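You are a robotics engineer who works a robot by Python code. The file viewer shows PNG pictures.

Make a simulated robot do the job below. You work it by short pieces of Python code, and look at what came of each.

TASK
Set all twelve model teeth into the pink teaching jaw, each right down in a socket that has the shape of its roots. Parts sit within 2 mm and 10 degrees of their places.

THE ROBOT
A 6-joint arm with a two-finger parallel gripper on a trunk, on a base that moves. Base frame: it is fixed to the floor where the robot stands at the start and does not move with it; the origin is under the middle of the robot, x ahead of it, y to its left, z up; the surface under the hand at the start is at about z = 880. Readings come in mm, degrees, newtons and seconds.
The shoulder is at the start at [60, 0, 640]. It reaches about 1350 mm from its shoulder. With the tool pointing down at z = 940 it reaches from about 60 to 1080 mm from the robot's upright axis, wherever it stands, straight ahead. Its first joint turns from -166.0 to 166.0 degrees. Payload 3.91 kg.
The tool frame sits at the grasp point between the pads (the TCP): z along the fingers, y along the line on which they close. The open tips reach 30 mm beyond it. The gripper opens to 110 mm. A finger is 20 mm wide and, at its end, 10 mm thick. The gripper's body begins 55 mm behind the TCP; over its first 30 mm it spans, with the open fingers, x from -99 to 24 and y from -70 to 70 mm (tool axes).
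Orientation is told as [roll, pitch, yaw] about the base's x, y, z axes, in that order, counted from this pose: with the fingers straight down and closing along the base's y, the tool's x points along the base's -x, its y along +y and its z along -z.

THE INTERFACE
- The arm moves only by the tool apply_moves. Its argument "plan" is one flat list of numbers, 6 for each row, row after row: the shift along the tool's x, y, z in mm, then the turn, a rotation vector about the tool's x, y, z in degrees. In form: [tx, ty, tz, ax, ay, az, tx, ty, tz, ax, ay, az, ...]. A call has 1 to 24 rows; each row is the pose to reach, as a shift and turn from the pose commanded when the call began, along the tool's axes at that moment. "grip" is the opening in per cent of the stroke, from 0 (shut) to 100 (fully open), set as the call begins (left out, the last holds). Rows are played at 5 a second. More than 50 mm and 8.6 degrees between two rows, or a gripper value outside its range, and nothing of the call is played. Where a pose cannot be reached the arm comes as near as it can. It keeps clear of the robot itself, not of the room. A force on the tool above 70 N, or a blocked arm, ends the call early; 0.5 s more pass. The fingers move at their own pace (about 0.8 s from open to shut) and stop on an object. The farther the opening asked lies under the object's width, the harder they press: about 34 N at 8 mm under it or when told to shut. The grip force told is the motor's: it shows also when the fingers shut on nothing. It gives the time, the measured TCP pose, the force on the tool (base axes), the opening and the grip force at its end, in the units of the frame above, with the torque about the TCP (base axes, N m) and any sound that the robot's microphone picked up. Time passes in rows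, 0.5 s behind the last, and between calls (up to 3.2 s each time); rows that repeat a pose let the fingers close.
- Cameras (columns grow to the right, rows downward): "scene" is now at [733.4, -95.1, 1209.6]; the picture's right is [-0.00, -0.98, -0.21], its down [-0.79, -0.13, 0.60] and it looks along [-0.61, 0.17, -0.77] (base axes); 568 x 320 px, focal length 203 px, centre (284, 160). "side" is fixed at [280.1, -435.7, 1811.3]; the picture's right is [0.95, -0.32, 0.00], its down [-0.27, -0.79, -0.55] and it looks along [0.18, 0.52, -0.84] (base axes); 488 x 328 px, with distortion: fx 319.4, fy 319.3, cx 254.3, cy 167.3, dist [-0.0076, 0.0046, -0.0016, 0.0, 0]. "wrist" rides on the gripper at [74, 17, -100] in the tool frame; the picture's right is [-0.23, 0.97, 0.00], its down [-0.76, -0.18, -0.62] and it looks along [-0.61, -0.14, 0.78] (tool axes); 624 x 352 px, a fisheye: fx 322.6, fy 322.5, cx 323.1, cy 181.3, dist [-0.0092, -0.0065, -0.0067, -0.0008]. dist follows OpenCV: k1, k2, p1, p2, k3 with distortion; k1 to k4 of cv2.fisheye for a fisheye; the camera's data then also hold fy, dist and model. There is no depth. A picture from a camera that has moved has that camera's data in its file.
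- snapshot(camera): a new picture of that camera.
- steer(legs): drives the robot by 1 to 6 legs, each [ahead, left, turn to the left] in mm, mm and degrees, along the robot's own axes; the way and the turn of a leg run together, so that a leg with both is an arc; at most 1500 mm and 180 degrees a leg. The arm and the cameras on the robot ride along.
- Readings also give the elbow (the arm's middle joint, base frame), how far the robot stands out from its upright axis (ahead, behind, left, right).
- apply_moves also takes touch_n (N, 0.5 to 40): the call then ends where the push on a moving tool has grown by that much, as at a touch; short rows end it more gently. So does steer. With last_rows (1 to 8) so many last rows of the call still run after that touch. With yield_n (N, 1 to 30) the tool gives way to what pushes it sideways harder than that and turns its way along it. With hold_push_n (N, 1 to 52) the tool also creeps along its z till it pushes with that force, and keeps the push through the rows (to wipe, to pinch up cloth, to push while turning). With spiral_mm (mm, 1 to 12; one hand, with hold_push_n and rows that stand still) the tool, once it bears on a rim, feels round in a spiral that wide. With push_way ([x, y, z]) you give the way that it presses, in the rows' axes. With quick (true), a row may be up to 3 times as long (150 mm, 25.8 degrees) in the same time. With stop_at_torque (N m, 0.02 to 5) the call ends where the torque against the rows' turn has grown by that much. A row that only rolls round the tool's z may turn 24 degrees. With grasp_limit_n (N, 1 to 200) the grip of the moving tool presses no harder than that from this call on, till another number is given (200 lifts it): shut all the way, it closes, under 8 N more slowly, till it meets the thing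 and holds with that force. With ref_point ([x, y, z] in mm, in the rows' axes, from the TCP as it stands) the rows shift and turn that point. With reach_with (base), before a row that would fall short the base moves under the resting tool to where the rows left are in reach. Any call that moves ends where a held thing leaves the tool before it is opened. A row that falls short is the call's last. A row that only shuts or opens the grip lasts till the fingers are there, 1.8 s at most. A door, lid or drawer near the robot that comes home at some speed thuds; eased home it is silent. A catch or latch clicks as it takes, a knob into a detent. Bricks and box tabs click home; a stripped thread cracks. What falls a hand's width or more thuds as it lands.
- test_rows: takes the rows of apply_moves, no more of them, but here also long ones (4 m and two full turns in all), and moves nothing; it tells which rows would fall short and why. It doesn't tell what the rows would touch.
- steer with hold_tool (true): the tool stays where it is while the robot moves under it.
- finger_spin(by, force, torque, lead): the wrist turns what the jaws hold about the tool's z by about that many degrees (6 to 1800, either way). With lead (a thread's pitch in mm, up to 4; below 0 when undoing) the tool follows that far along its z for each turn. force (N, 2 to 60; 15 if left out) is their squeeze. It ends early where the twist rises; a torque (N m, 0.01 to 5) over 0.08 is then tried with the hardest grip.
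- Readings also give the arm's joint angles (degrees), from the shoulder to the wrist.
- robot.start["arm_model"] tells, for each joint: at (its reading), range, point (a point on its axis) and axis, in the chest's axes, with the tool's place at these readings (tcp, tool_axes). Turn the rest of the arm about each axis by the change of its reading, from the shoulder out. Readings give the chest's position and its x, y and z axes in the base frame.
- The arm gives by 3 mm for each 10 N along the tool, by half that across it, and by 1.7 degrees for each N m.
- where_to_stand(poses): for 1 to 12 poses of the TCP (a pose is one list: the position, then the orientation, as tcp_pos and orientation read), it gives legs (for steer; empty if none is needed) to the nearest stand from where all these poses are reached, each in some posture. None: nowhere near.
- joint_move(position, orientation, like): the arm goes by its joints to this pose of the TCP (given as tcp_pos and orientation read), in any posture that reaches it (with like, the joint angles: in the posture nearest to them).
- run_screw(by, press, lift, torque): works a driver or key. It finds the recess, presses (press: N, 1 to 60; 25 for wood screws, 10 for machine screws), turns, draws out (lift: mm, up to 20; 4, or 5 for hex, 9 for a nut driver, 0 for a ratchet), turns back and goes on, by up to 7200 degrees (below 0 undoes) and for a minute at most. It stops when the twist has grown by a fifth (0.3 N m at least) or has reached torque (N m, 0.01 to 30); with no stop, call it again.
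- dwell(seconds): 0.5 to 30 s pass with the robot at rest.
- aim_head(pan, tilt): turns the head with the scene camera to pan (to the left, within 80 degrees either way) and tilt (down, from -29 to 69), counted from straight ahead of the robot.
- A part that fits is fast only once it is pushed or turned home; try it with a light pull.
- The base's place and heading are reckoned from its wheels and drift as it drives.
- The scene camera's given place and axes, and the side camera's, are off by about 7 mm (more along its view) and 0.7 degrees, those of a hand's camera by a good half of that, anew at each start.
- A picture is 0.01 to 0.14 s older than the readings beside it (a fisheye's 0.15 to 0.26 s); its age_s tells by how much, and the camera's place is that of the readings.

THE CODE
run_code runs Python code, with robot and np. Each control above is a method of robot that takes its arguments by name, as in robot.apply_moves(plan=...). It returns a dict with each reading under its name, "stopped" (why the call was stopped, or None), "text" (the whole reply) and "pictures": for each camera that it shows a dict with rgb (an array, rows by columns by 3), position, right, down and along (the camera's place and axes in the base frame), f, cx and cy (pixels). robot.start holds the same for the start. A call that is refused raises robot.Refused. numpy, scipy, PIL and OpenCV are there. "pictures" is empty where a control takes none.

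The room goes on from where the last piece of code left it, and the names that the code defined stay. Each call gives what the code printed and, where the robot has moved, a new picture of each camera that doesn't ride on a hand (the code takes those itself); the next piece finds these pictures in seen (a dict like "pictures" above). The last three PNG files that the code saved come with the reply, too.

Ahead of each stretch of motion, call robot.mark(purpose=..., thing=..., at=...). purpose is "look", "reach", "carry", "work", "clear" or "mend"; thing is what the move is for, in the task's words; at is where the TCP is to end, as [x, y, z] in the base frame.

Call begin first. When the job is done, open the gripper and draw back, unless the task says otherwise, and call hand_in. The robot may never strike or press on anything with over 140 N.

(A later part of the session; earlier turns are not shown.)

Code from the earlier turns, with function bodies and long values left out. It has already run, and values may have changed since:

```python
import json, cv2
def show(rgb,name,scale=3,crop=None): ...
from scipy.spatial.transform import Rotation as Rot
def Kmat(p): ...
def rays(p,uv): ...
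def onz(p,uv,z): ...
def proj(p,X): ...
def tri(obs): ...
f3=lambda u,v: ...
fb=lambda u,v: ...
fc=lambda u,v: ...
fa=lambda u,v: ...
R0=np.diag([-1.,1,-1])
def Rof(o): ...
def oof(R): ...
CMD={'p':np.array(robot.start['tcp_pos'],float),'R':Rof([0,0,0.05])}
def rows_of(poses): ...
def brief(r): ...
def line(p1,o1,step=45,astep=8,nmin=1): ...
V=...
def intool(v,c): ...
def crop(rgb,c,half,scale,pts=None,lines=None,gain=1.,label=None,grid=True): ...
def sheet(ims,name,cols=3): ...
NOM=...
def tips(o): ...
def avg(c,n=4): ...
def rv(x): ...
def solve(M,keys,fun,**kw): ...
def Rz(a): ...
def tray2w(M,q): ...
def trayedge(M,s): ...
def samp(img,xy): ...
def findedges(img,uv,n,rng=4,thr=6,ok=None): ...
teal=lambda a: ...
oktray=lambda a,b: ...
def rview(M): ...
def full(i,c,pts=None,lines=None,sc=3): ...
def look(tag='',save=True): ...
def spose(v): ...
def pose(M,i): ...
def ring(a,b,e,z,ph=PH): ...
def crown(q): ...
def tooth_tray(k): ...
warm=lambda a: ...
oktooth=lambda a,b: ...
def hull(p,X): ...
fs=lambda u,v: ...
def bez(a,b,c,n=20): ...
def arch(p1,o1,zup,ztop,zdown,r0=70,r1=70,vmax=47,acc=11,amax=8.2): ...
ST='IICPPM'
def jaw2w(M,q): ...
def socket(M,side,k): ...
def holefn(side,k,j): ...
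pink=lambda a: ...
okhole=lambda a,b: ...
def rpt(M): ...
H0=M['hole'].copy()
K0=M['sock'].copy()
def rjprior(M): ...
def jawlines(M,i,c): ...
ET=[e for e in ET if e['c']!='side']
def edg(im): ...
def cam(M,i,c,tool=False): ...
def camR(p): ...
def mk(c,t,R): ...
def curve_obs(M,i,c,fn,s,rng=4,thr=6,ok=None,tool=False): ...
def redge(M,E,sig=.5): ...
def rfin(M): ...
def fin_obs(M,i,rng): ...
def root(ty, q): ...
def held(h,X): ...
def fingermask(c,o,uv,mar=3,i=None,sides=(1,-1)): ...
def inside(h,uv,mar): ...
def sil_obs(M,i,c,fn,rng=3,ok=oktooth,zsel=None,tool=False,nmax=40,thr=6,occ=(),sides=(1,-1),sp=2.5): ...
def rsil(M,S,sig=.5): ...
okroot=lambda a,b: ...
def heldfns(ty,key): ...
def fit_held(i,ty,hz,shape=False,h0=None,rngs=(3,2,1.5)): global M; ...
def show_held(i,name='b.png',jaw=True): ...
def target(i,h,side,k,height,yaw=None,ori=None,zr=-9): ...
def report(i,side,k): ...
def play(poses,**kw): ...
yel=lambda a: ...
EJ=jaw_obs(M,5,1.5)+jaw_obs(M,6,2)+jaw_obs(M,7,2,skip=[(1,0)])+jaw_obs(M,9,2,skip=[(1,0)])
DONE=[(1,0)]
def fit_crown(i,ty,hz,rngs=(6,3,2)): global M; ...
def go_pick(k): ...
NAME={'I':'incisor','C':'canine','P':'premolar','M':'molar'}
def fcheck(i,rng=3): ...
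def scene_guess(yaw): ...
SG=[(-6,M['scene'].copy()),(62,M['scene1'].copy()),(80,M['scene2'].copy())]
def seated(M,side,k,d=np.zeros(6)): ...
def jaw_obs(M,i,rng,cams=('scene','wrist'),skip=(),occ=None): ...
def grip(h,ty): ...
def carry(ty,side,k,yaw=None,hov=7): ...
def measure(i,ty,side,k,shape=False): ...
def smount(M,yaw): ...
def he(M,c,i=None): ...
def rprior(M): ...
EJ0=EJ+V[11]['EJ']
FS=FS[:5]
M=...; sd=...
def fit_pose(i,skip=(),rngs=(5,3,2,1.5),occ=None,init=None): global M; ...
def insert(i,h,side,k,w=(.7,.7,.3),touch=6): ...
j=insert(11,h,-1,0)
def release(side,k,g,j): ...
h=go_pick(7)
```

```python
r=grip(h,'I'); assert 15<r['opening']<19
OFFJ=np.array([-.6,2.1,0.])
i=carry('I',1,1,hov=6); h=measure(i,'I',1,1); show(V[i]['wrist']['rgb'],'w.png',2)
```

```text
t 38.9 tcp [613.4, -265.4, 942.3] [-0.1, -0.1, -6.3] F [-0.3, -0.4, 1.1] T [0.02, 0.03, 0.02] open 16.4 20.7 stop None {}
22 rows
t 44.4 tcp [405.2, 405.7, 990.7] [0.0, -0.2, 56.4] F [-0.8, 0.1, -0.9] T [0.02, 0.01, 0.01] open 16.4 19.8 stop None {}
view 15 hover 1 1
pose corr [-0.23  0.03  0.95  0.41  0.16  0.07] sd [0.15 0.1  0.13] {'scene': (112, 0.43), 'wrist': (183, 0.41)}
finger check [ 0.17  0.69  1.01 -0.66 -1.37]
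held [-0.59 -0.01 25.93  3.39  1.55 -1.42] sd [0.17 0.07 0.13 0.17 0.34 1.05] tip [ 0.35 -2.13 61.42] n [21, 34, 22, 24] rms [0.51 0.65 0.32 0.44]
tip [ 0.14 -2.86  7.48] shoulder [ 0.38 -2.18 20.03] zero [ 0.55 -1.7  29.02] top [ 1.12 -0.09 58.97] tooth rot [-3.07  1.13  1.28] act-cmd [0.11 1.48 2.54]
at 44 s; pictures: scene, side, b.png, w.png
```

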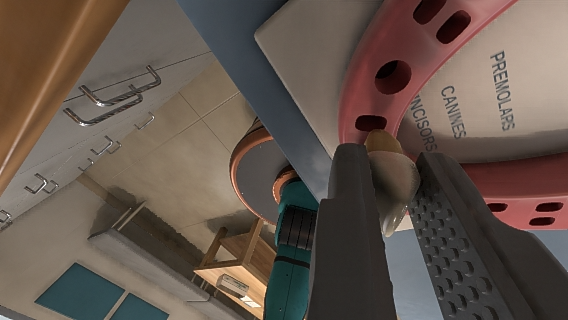

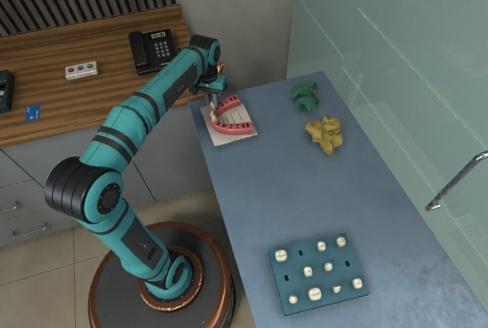

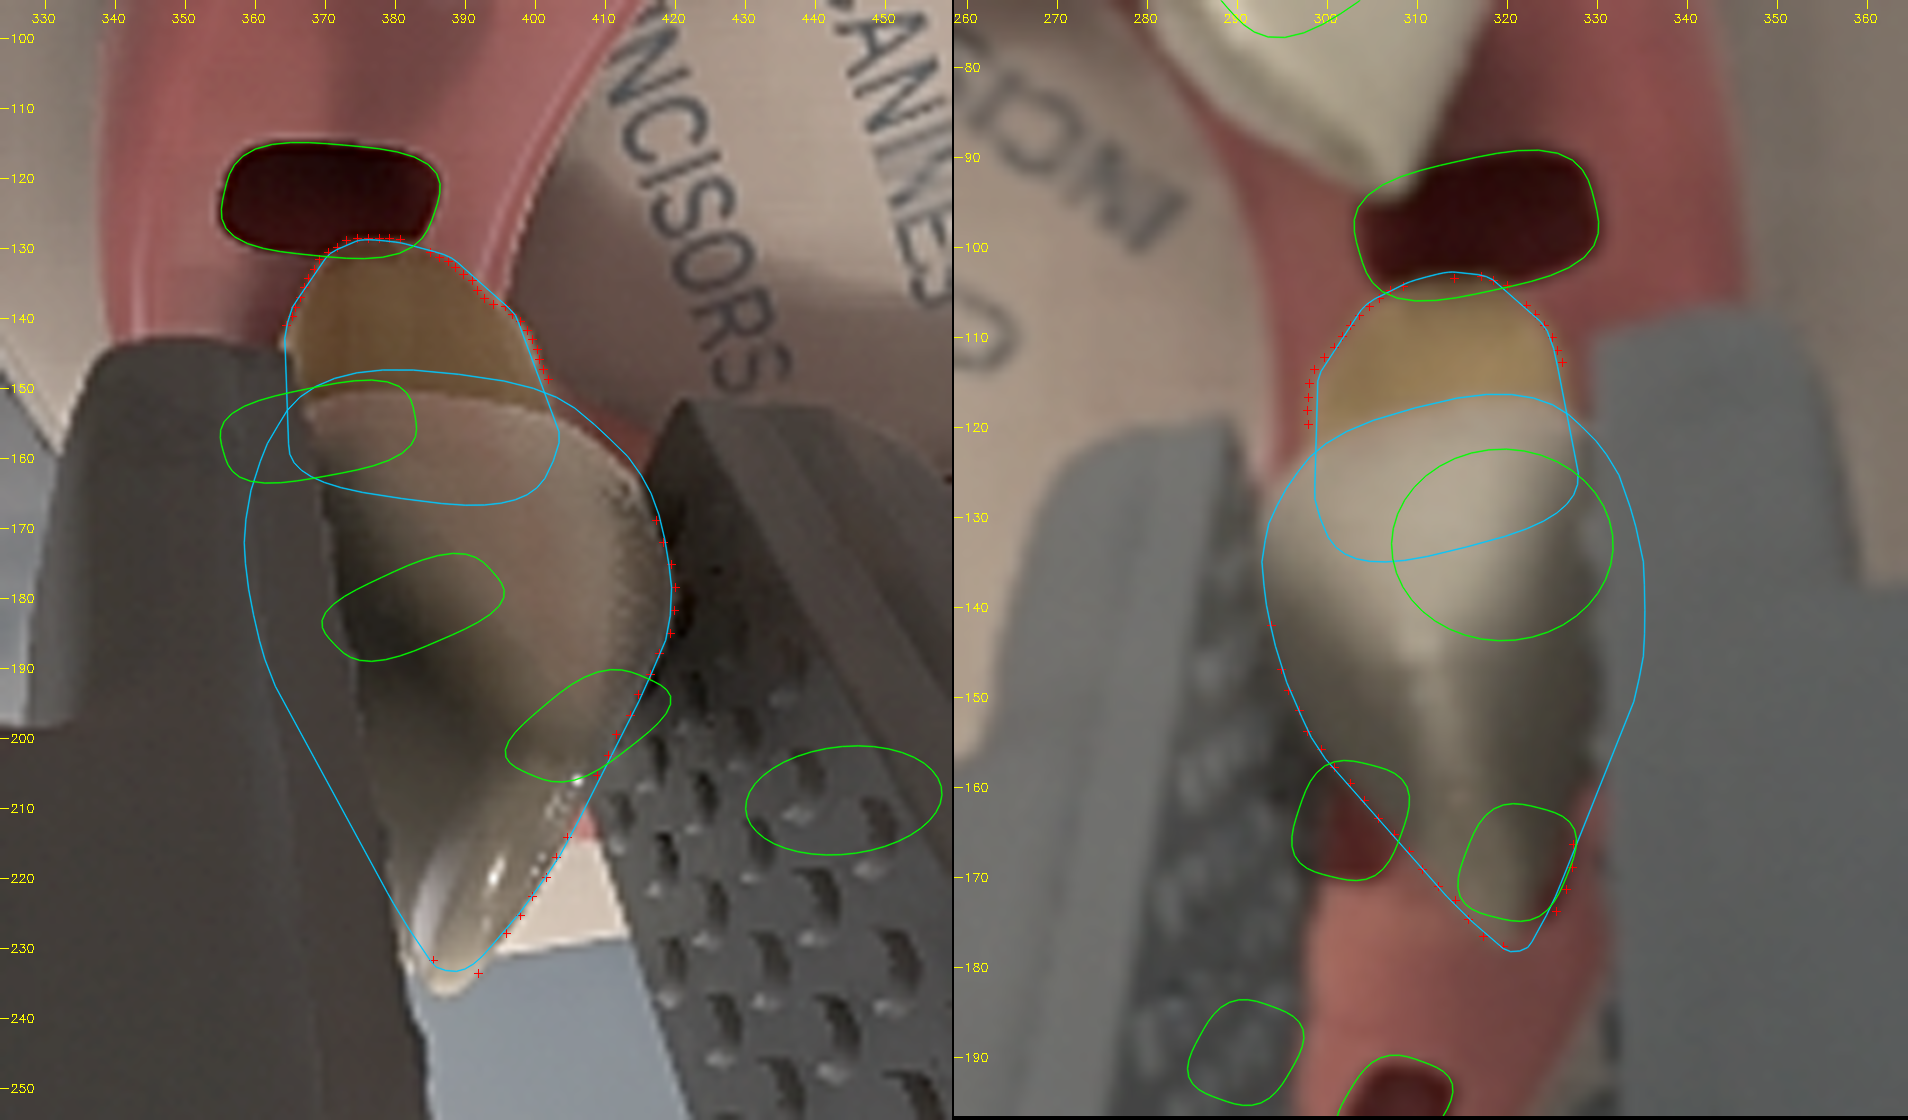

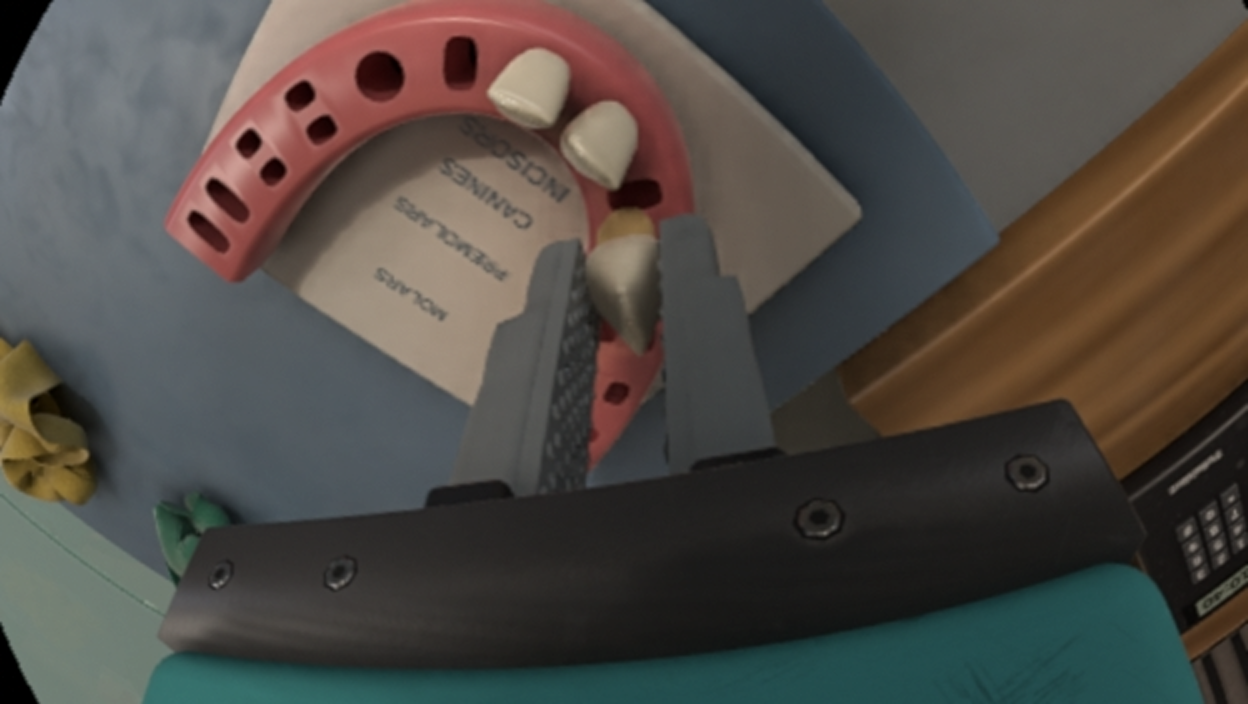

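```python
def he(M,c,i=None):
    m=M['wrist'] if c=='wrist' else smount(M,V[i if i is not None else -1]['ori'][2])
    if c=='scene' and 'sd%s'%i in M: m[:3]+=M['sd%s'%i]
    return NOM[c][0]+m[:3], rv(m[3:])@NOM[c][1]
def BA(views):
    global M
    for i in views: M.setdefault('sd%d'%i,np.zeros(3))
    E=sum([V[i]['EJ'] for i in views],[]); EF=sum([fin_obs(M,i,2.5) for i in [3,4,10]+list(views)],[])
    for e in EF: e['sig']=.7
    M,sd,s=solve(M,['sa','sb','wrist','fin','tray','jaw','sock','hole']+['v%d'%i for i in[0,1,2,3,4]+list(views)]+['sd%d'%i for i in views],lambda M:np.r_[rfin(M),rprior(M),rview(M)*.7,redge(M,ET+E+EF),rjprior(M),np.concatenate([M['sd%d'%i]/.25 for i in views])],loss='soft_l1',max_nfev=8,x_scale='jac')
    print([round(float(np.std(redge(M,V[i]['EJ'])))*.5,2) for i in views],np.std(redge(M,ET))*.5,np.std(rfin(M))*.5,np.std(redge(M,EF))*.7)
    for k in sd: print(k,M[k])
for q in(5,6,7,9): V[q]['EJ']=[e for e in EJ if e['i']==q]
BA([5,6,7,11,12,15])
h=fit_held(i,'I',25,rngs=(4,3,2,1.5),h0=h); report(i,1,1); show_held(i)
```

```text
[0.17, 0.15, 0.19, 0.2, 0.22, 0.23] 0.24689219643813046 0.3973254661078321 0.49303295843053163
sa [-4.33  4.56  3.42 -0.22 -0.34  0.06]
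sb [0.91 0.67]
wrist [-3.63  3.58  1.24 -0.17  0.05 -0.08]
fin [ 9.7  30.03  0.66]
tray [ 524.78 -257.05  903.4    -6.11  239.49  179.29]
jaw [396.68 376.32 921.6    1.38]
sock [-0.   10.71 78.53  8.58 30.31 55.35 24.99 47.04 42.   46.41 59.48 24.21 69.2  67.65 15.6  98.66 73.82  8.48]
hole [ 4.59  7.57  3.16 -0.    7.42  7.41  1.99  0.    5.13  3.75  3.08  6.21  4.35  9.71  3.2   8.18]
v0 [-0.33 -0.62 -1.36  0.07 -0.01  0.02]
v1 [ 0.04 -0.17 -0.44  0.04 -0.05 -0.03]
v2 [ 0.21  0.23  1.51 -0.03  0.02  0.05]
v3 [ 0.08  0.32  1.21 -0.03  0.03 -0.01]
v4 [-0.02  0.12 -0.27  0.02  0.02  0.  ]
v5 [-0.28 -0.14  0.16  0.05  0.01 -0.01]
v6 [-0.13 -0.85 -0.13 -0.03 -0.02 -0.  ]
v7 [-0.18 -0.92  0.58 -0.13 -0.17 -0.05]
v11 [ 0.3   1.38 -0.9  -0.12 -0.16  0.04]
v12 [ 0.6   0.76 -0.2   0.08 -0.04  0.03]
v15 [-0.18  0.1   0.29  0.02  0.1  -0.02]
sd5 [ 0.07 -0.13  0.17]
sd6 [-0.13 -0.    0.04]
sd7 [-0.16  0.04  0.3 ]
sd11 [-0.45  0.04 -0.74]
sd12 [ 0.   -0.12 -0.1 ]
sd15 [ 0.56 -0.37  0.36]
held [-0.4   0.05 25.34  3.88  1.36 -1.32] sd [0.18 0.07 0.15 0.19 0.37 1.12] tip [ 0.41 -2.37 60.82] n [22, 34, 21, 25] rms [0.5  0.66 0.23 0.4 ]
tip [ 0.28 -3.04  7.45] shoulder [ 0.54 -2.2  19.99] zero [ 0.73 -1.6  28.97] top [ 1.36  0.4  58.89] tooth rot [-3.81  1.23  0.91] act-cmd [0.16 1.55 1.89]
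at 44 s; pictures: b.png
```

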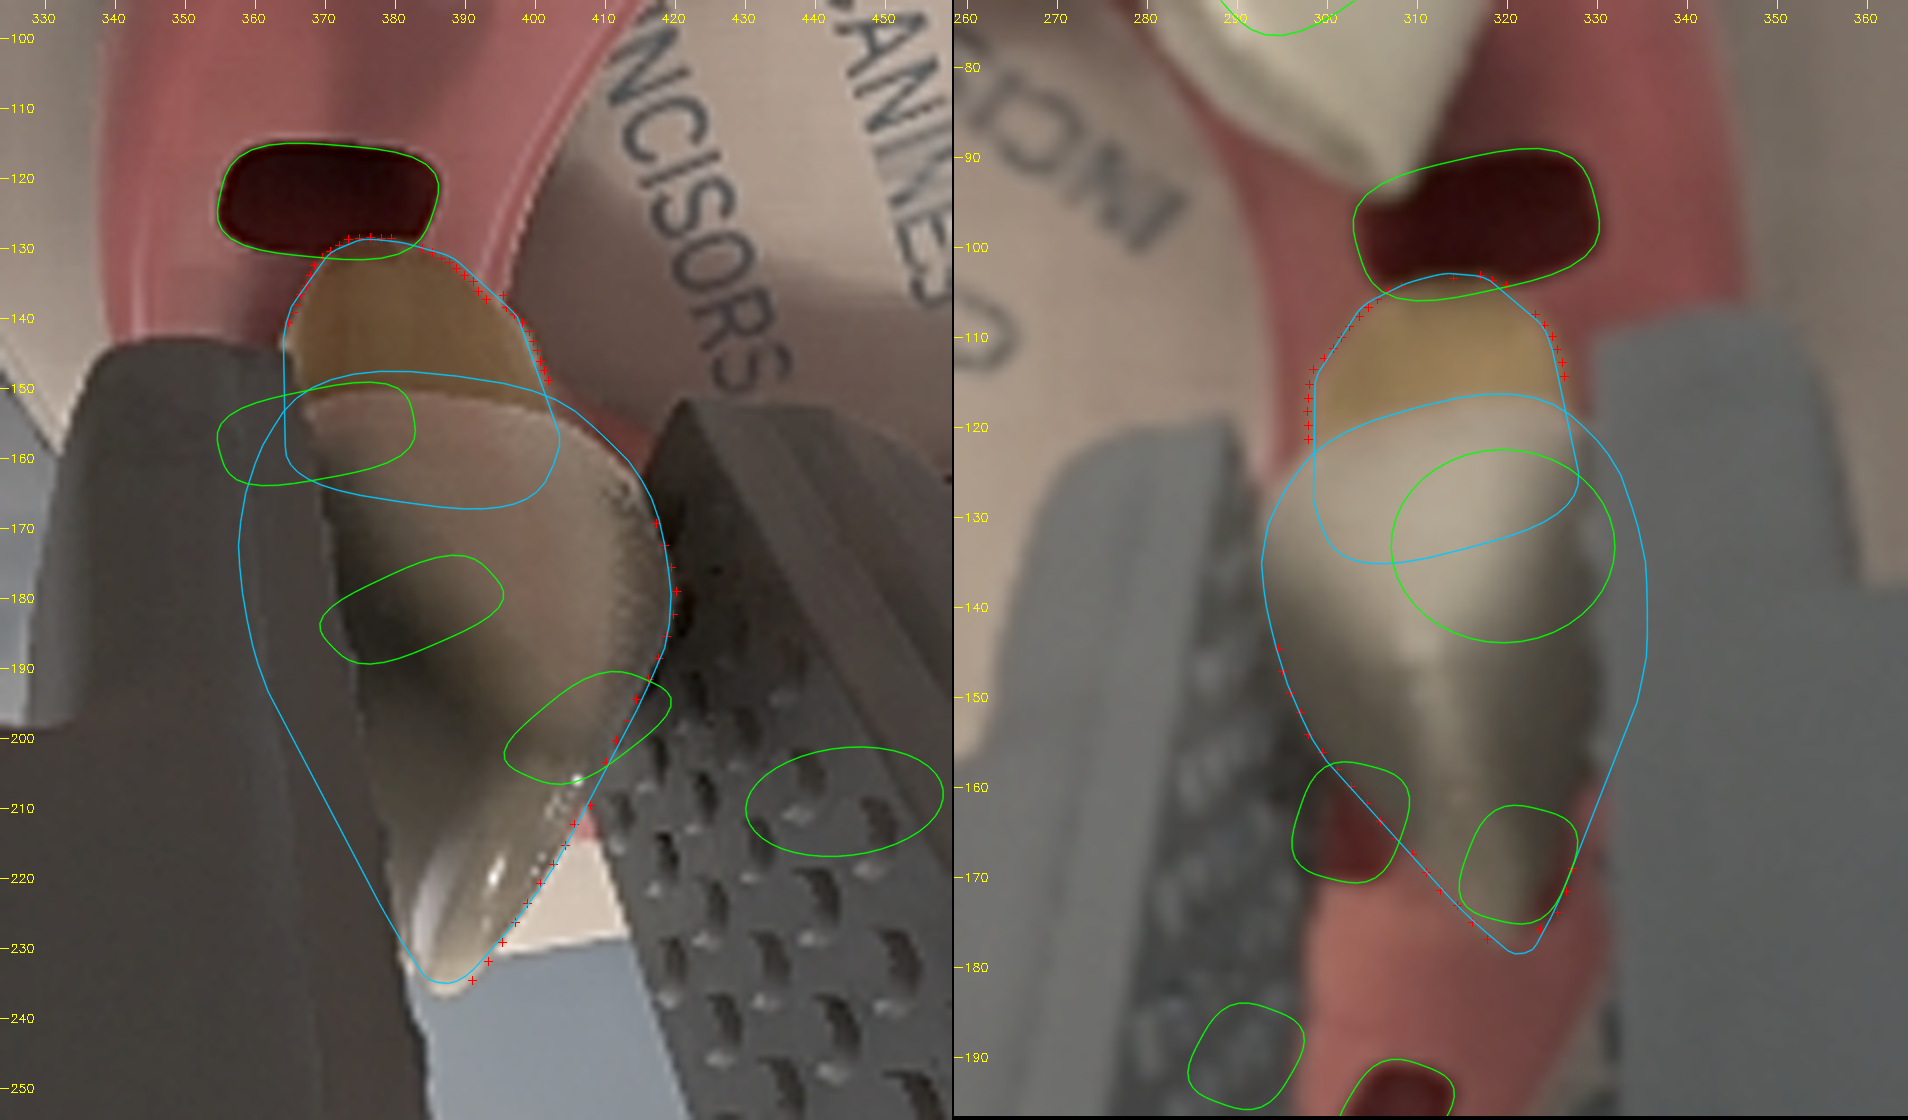

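```python
M['sock'][8]=37.
def rjprior(M): return np.r_[(M['hole']-H0)/2,(M['sock']-K0)/5,M['sock'][0]*100,(M['sock'][8]-37)*10]
def fit_pose(i,skip=(),rngs=(5,3,2,1.5),occ=None,init=None):
    global M
    k='v%d'%i; M[k]=np.zeros(6) if init is None else init.copy(); d='sd%d'%i; M[d]=np.zeros(3)
    for rng in rngs:
        E=jaw_obs(M,i,rng,skip=skip,occ=occ); EF=fin_obs(M,i,2.5)
        M,sd,s=solve(M,[k,d],lambda M:np.r_[redge(M,E),redge(M,EF,.7),M[k]/[1,1,1,.12,.12,.12],M[d]/.2],loss='soft_l1',max_nfev=15)
    V[i]['EJ']=E
    print('pose corr',M[k],'sd',sd[k][:3],'cam',M[d],{c:(sum(len(e['s']) for e in E if e['c']==c),round(float(np.sqrt(np.mean(np.r_[0,redge(M,[e for e in E if e['c']==c])]**2)))*.5,2)) for c in NOM})
v=look('hover again',save=False); i2=len(V)-1
print(v['scene']['position'],V[i]['scene']['position'],v['wrist']['position'],V[i]['wrist']['position'])
for c in NOM: print(c,np.std(v[c]['rgb'].astype(float)-V[i][c]['rgb']))
h2=measure(i2,'I',1,1)
```

```text
view 16 hover again
[ 413.1  454.3 1028.7] [ 413.1  454.3 1028.7] [ 348.8  354.7 1090.3] [ 348.8  354.7 1090.3]
scene 0.9138246369262587
wrist 0.9548215610076206
pose corr [-0.16  0.15  0.17 -0.02  0.09 -0.03] sd [0.11 0.1  0.15] cam [ 0.65 -0.37  0.38] {'scene': (114, 0.28), 'wrist': (183, 0.21)}
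held [-0.3   0.06 25.26  3.78  1.22 -1.1 ] sd [0.15 0.07 0.13 0.18 0.33 0.9 ] tip [ 0.44 -2.29 60.75] n [22, 32, 23, 24] rms [0.69 0.68 0.4  0.4 ]
tip [ 0.29 -2.99  7.4 ] shoulder [ 0.53 -2.17 19.94] zero [ 0.7  -1.58 28.92] top [ 1.27  0.39 58.85] tooth rot [-3.75  1.12  0.68] act-cmd [0.18 1.6  1.77]
at 44 s; pictures: b.png
```

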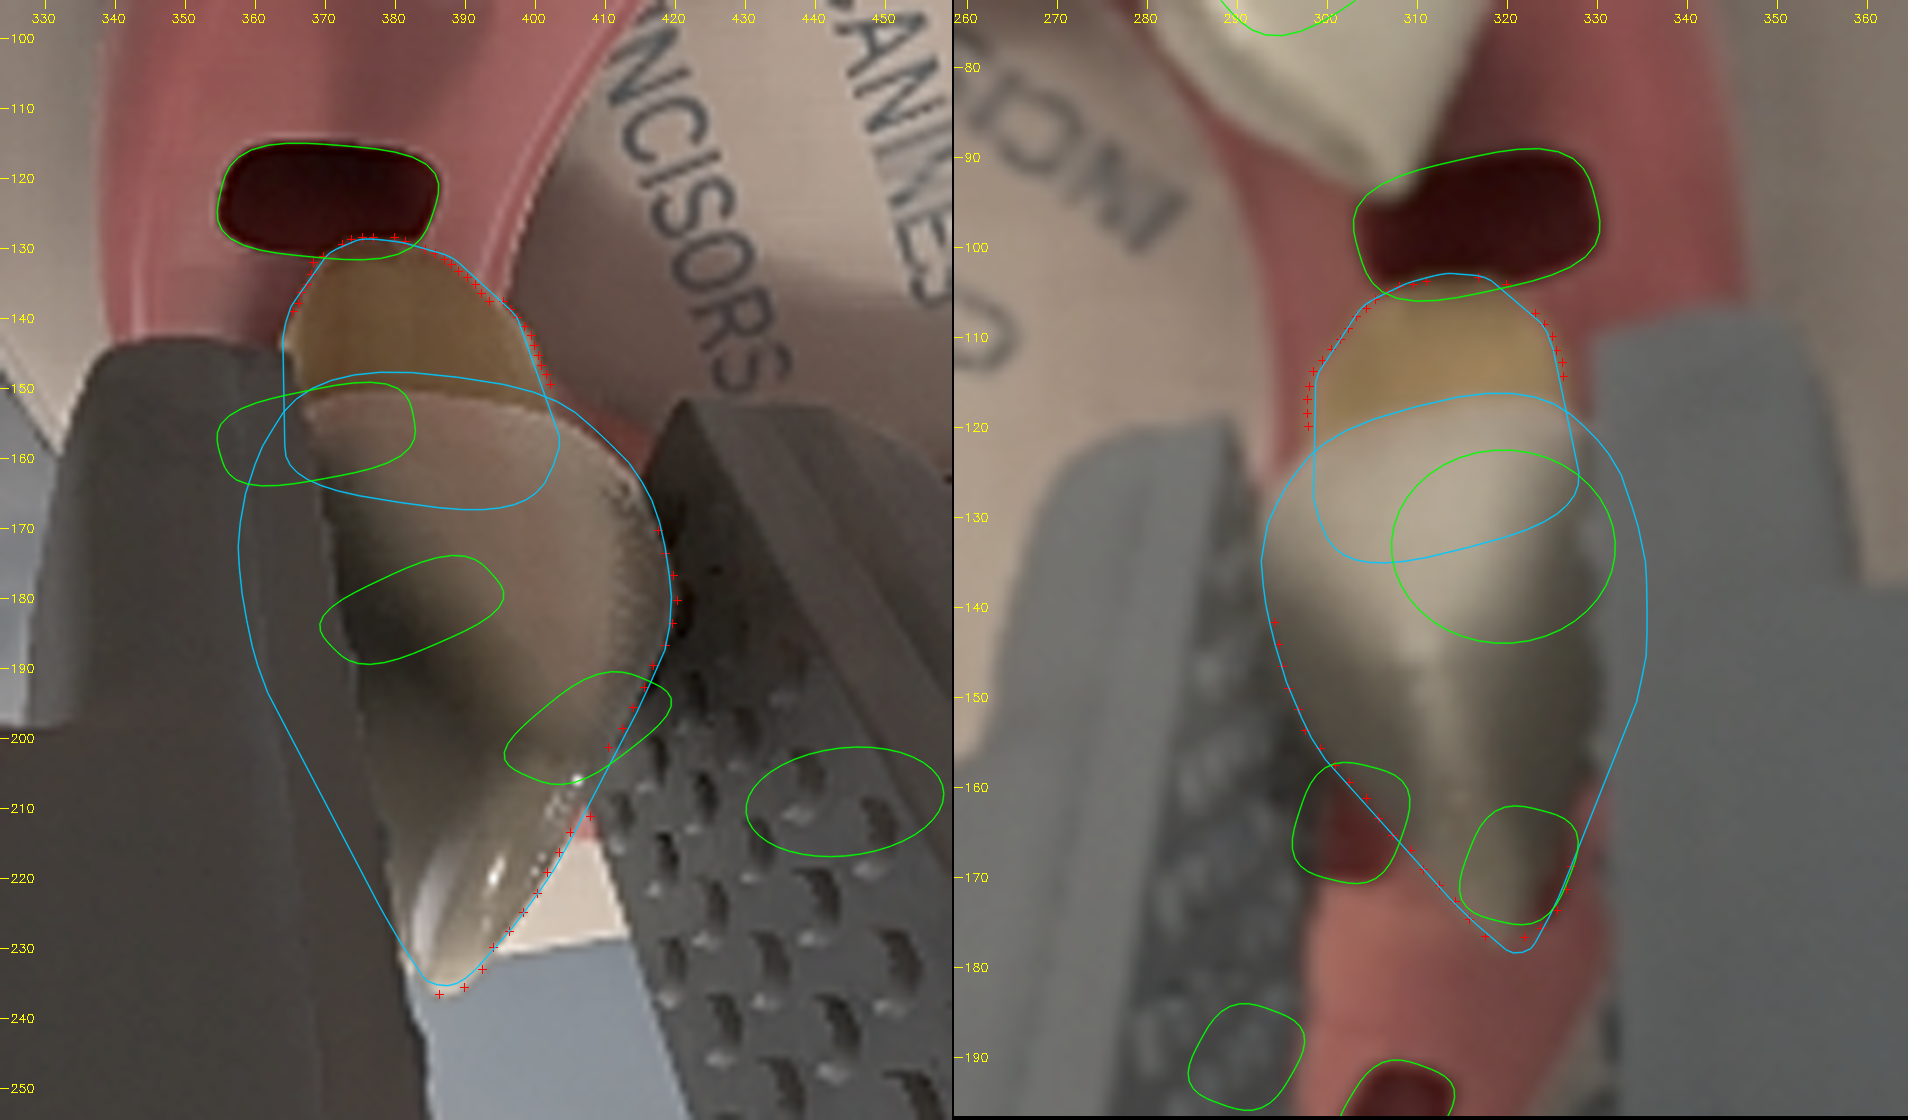

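```python
j=insert(i2,h2,1,1,w=(.8,.7,.3))
```

```text
to [404.97 404.11 952.04] [ 3.01 -0.77 56.32] from [405.3  405.34 987.98]
t 47.1 tcp [402.6, 407.1, 956.0] [2.9, -1.1, 56.2] F [3.5, 0.6, 0.7] T [0.03, -0.12, 0.01] open 16.3 20.0 stop stopped in row 11: the force on the tool changed by as much as was asked; the commanded pose now lies on the row's line, as far along as the tool got {}
view 17 seat 1 1
pose corr [-0.44 -0.58 -0.26 -0.09 -0.02 -0.06] sd [0.07 0.08 0.11] cam [-0.14 -0.07 -0.18] {'scene': (24, 0.48), 'wrist': (192, 0.15)}
tip [ -0.44   0.15 -28.06] shoulder [ -0.39   0.38 -15.49] zero [-0.36  0.54 -6.49] top [-0.24  1.09 23.5 ] tooth rot [-1.04  0.23  0.61] act-cmd [-0.61  1.59 -1.18]
at 47 s; pictures: scene, side, b.png
```

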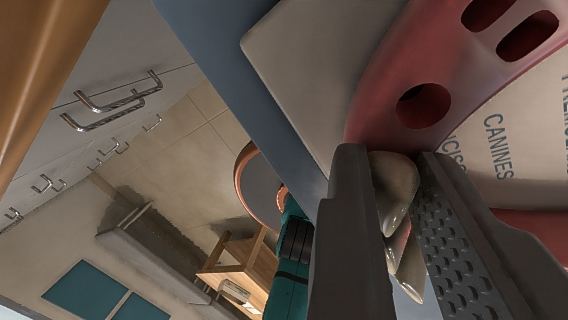

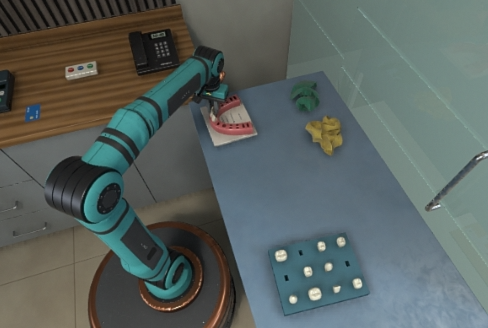

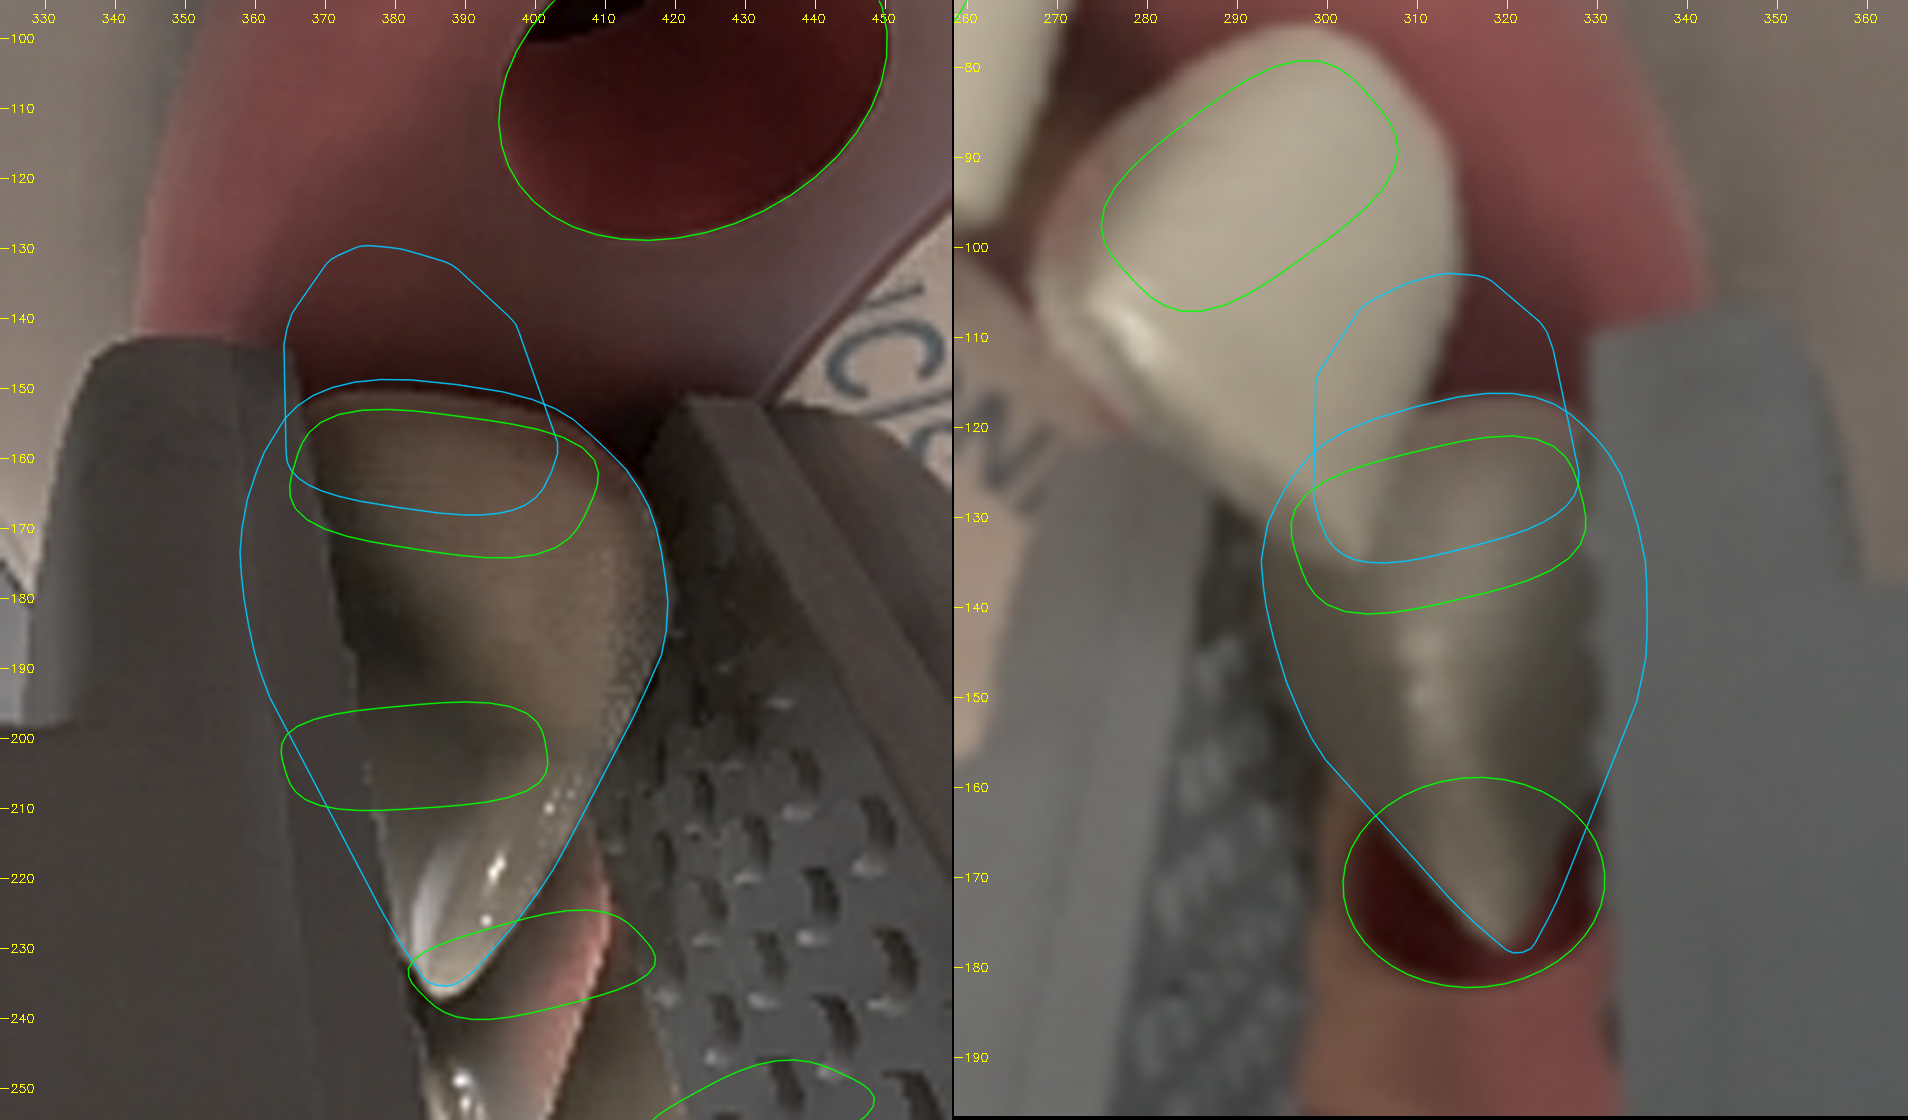

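```python
CMD['p'][2]=pose(M,j)[0][2]-.5
def insert(i,h,side,k,w=(.8,.7,.3),touch=6,bias=(.5,0.1,0)):
    X,a=socket(M,side,k); p,R=pose(M,i)
    rot=Rot.from_matrix(Rz(a).T@R@rv(h[3:])@R0).as_rotvec(degrees=True)
    Rn=rv(Rz(a)@(-rot*np.array(w)))@CMD['R']; o=oof(Rn)
    pe,o=target(i,h,side,k,-7,ori=o,zr=-6); pe=pe+bias; z0=CMD['p'][2]; ze=pe[2]; print('to',pe,o,'from',CMD['p'])
    zs=list(np.linspace(z0-2.5,ze+2,8))+[ze-.5,ze-2,ze-3.5,ze-5,ze-6.5,ze-8]
    r=play([(np.array([pe[0],pe[1],z]),Rn) for z in zs],touch_n=touch)
    v=look('seat %d %d'%(side,k),save=False); j=len(V)-1; ty=V[i]['ty']
    fit_pose(j,skip=[(side,k)],occ=[held(h,crown(M['c'+ty]))],init=M['v%d'%i]*[1,1,0,0,0,0]); M['h%d'%j]=h; V[j]['ty']=ty; V[j]['S']=[]; report(j,side,k); show_held(j)
    if r['stopped']: CMD['p'][2]=pose(M,j)[0][2]-.5
    return j
release(1,1,28,j)
h=go_pick(10)
```

```text
t 48.2 tcp [402.2, 407.0, 956.2] [2.8, -0.9, 56.2] F [-0.2, 0.3, -0.4] T [0.01, -0.02, 0.03] open 30.7 0.1 stop None {'mean force': [-0.03, -0.2, 0.14]}
view 18 released 1 1
23 rows
t 54.0 tcp [546.5, -318.8, 941.8] [0.1, -0.1, -6.2] F [-0.1, 0.2, 0.9] T [0.0, 0.01, -0.01] open 30.7 0.1 stop None {}
view 19 at tooth 10
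scene pose - cmd [-1.17  1.27  1.26] [ 0.08 -0.14 -5.98]
finger check [-0.13  0.34  0.18  0.02 -0.03]
crown [-0.5  -0.8  24.67 -1.5  -0.55 -0.98] rms [0.67 1.16] [45, 34]
at 54 s; pictures: scene, side, c.png, a.png
```

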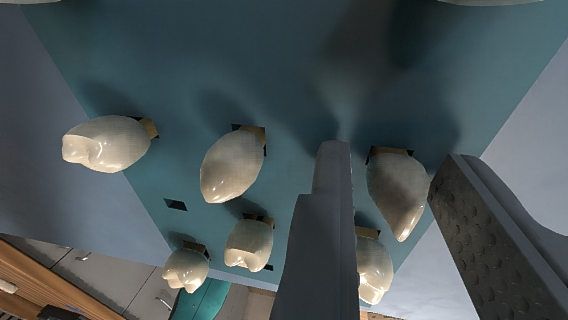

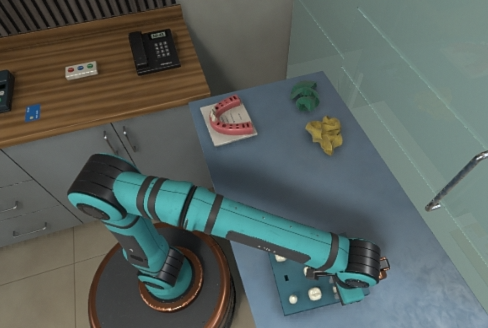

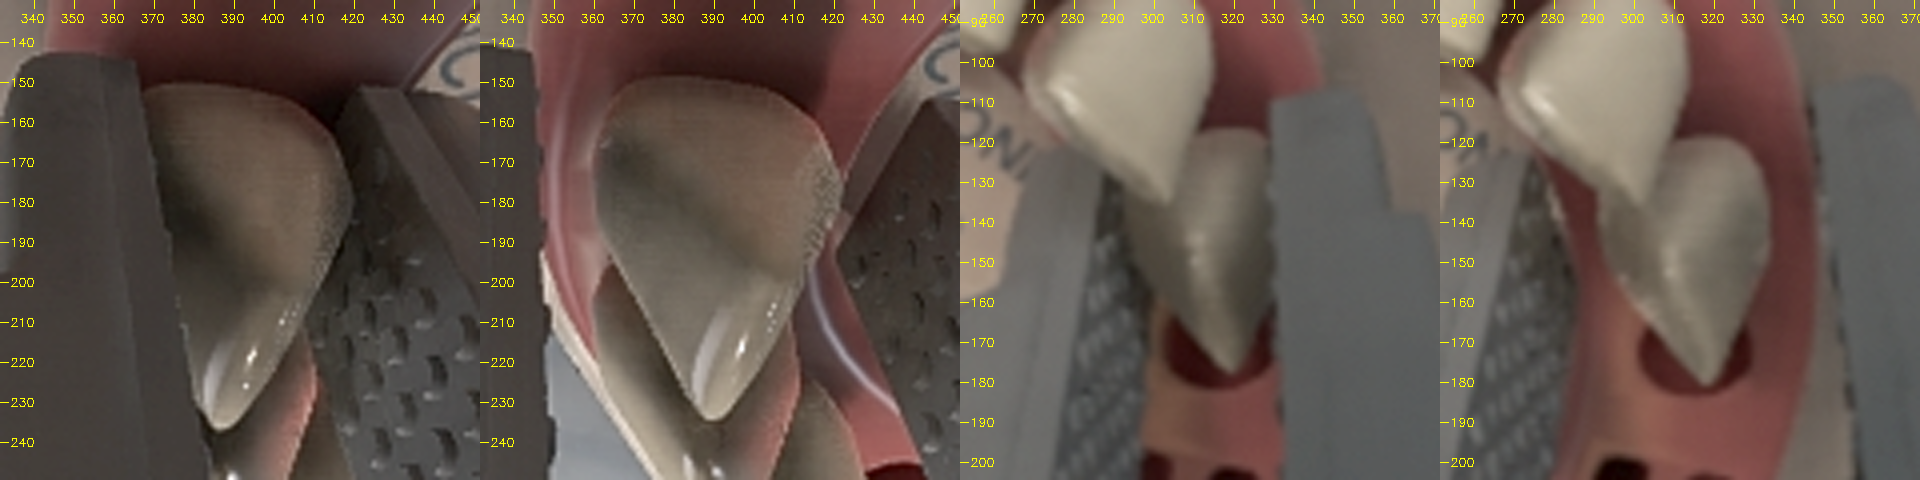

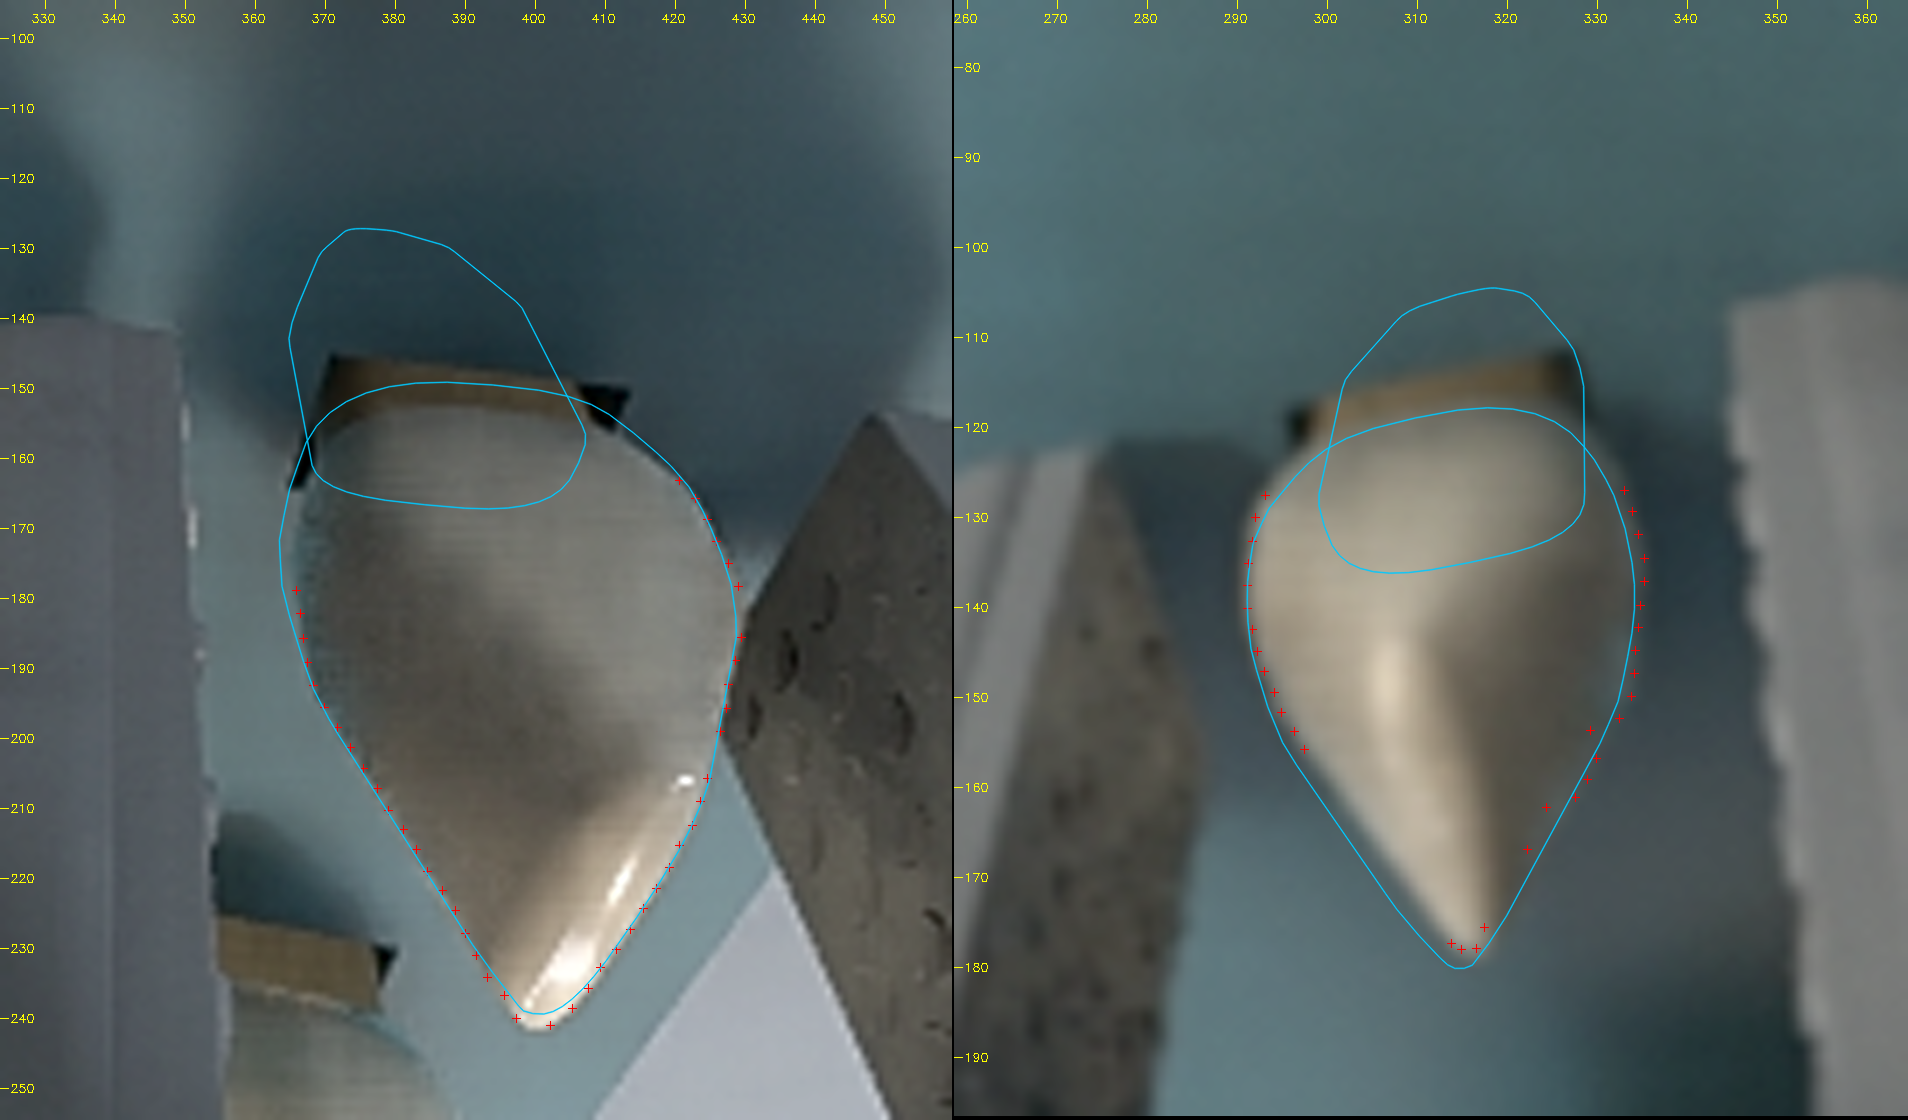

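```python
def grip(h,ty):
    d=np.array([h[0] if abs(h[0])>.9 else 0,h[1]-.4,0]); d[np.abs(d)<.3]=0
    return play([(CMD['p']+CMD['R']@d,CMD['R'])],grip=0)
r=grip(h,'I'); assert 15<r['opening']<19
OFFJ=np.array([-.2,1.8,0.])
i=carry('I',-1,1,hov=6); h=measure(i,'I',-1,1); show(V[i]['wrist']['rgb'],'w.png',2)
```

```text
t 55.0 tcp [547.9, -319.2, 940.8] [0.3, 0.1, -6.0] F [-0.8, 0.1, -0.1] T [-0.02, -0.01, 0.01] open 16.6 20.2 stop None {}
22 rows
t 60.5 tcp [405.6, 345.3, 989.7] [-0.2, 0.2, -54.2] F [-0.4, -0.1, -0.1] T [0.03, 0.01, 0.0] open 16.6 20.7 stop None {}
view 20 hover -1 1
pose corr [ 0.48  1.11 -0.44  0.12 -0.05  0.09] sd [0.14 0.12 0.14] cam [-0.11 -0.27 -0.14] {'scene': (206, 0.27), 'wrist': (85, 0.71)}
held [ 0.32 -0.09 24.35  1.37  0.28 -1.23] sd [0.18 0.07 0.13 0.18 0.35 0.98] tip [ 0.48 -0.93 59.91] n [22, 27, 24, 20] rms [0.51 0.66 0.45 0.38]
tip [-0.6  -1.9   7.42] shoulder [-0.5  -1.57 19.99] zero [-0.43 -1.34 28.98] top [-0.21 -0.55 58.97] tooth rot [-1.5   0.45  1.16] act-cmd [-1.04  1.21  0.95]
at 60 s; pictures: scene, side, b.png, w.png
```

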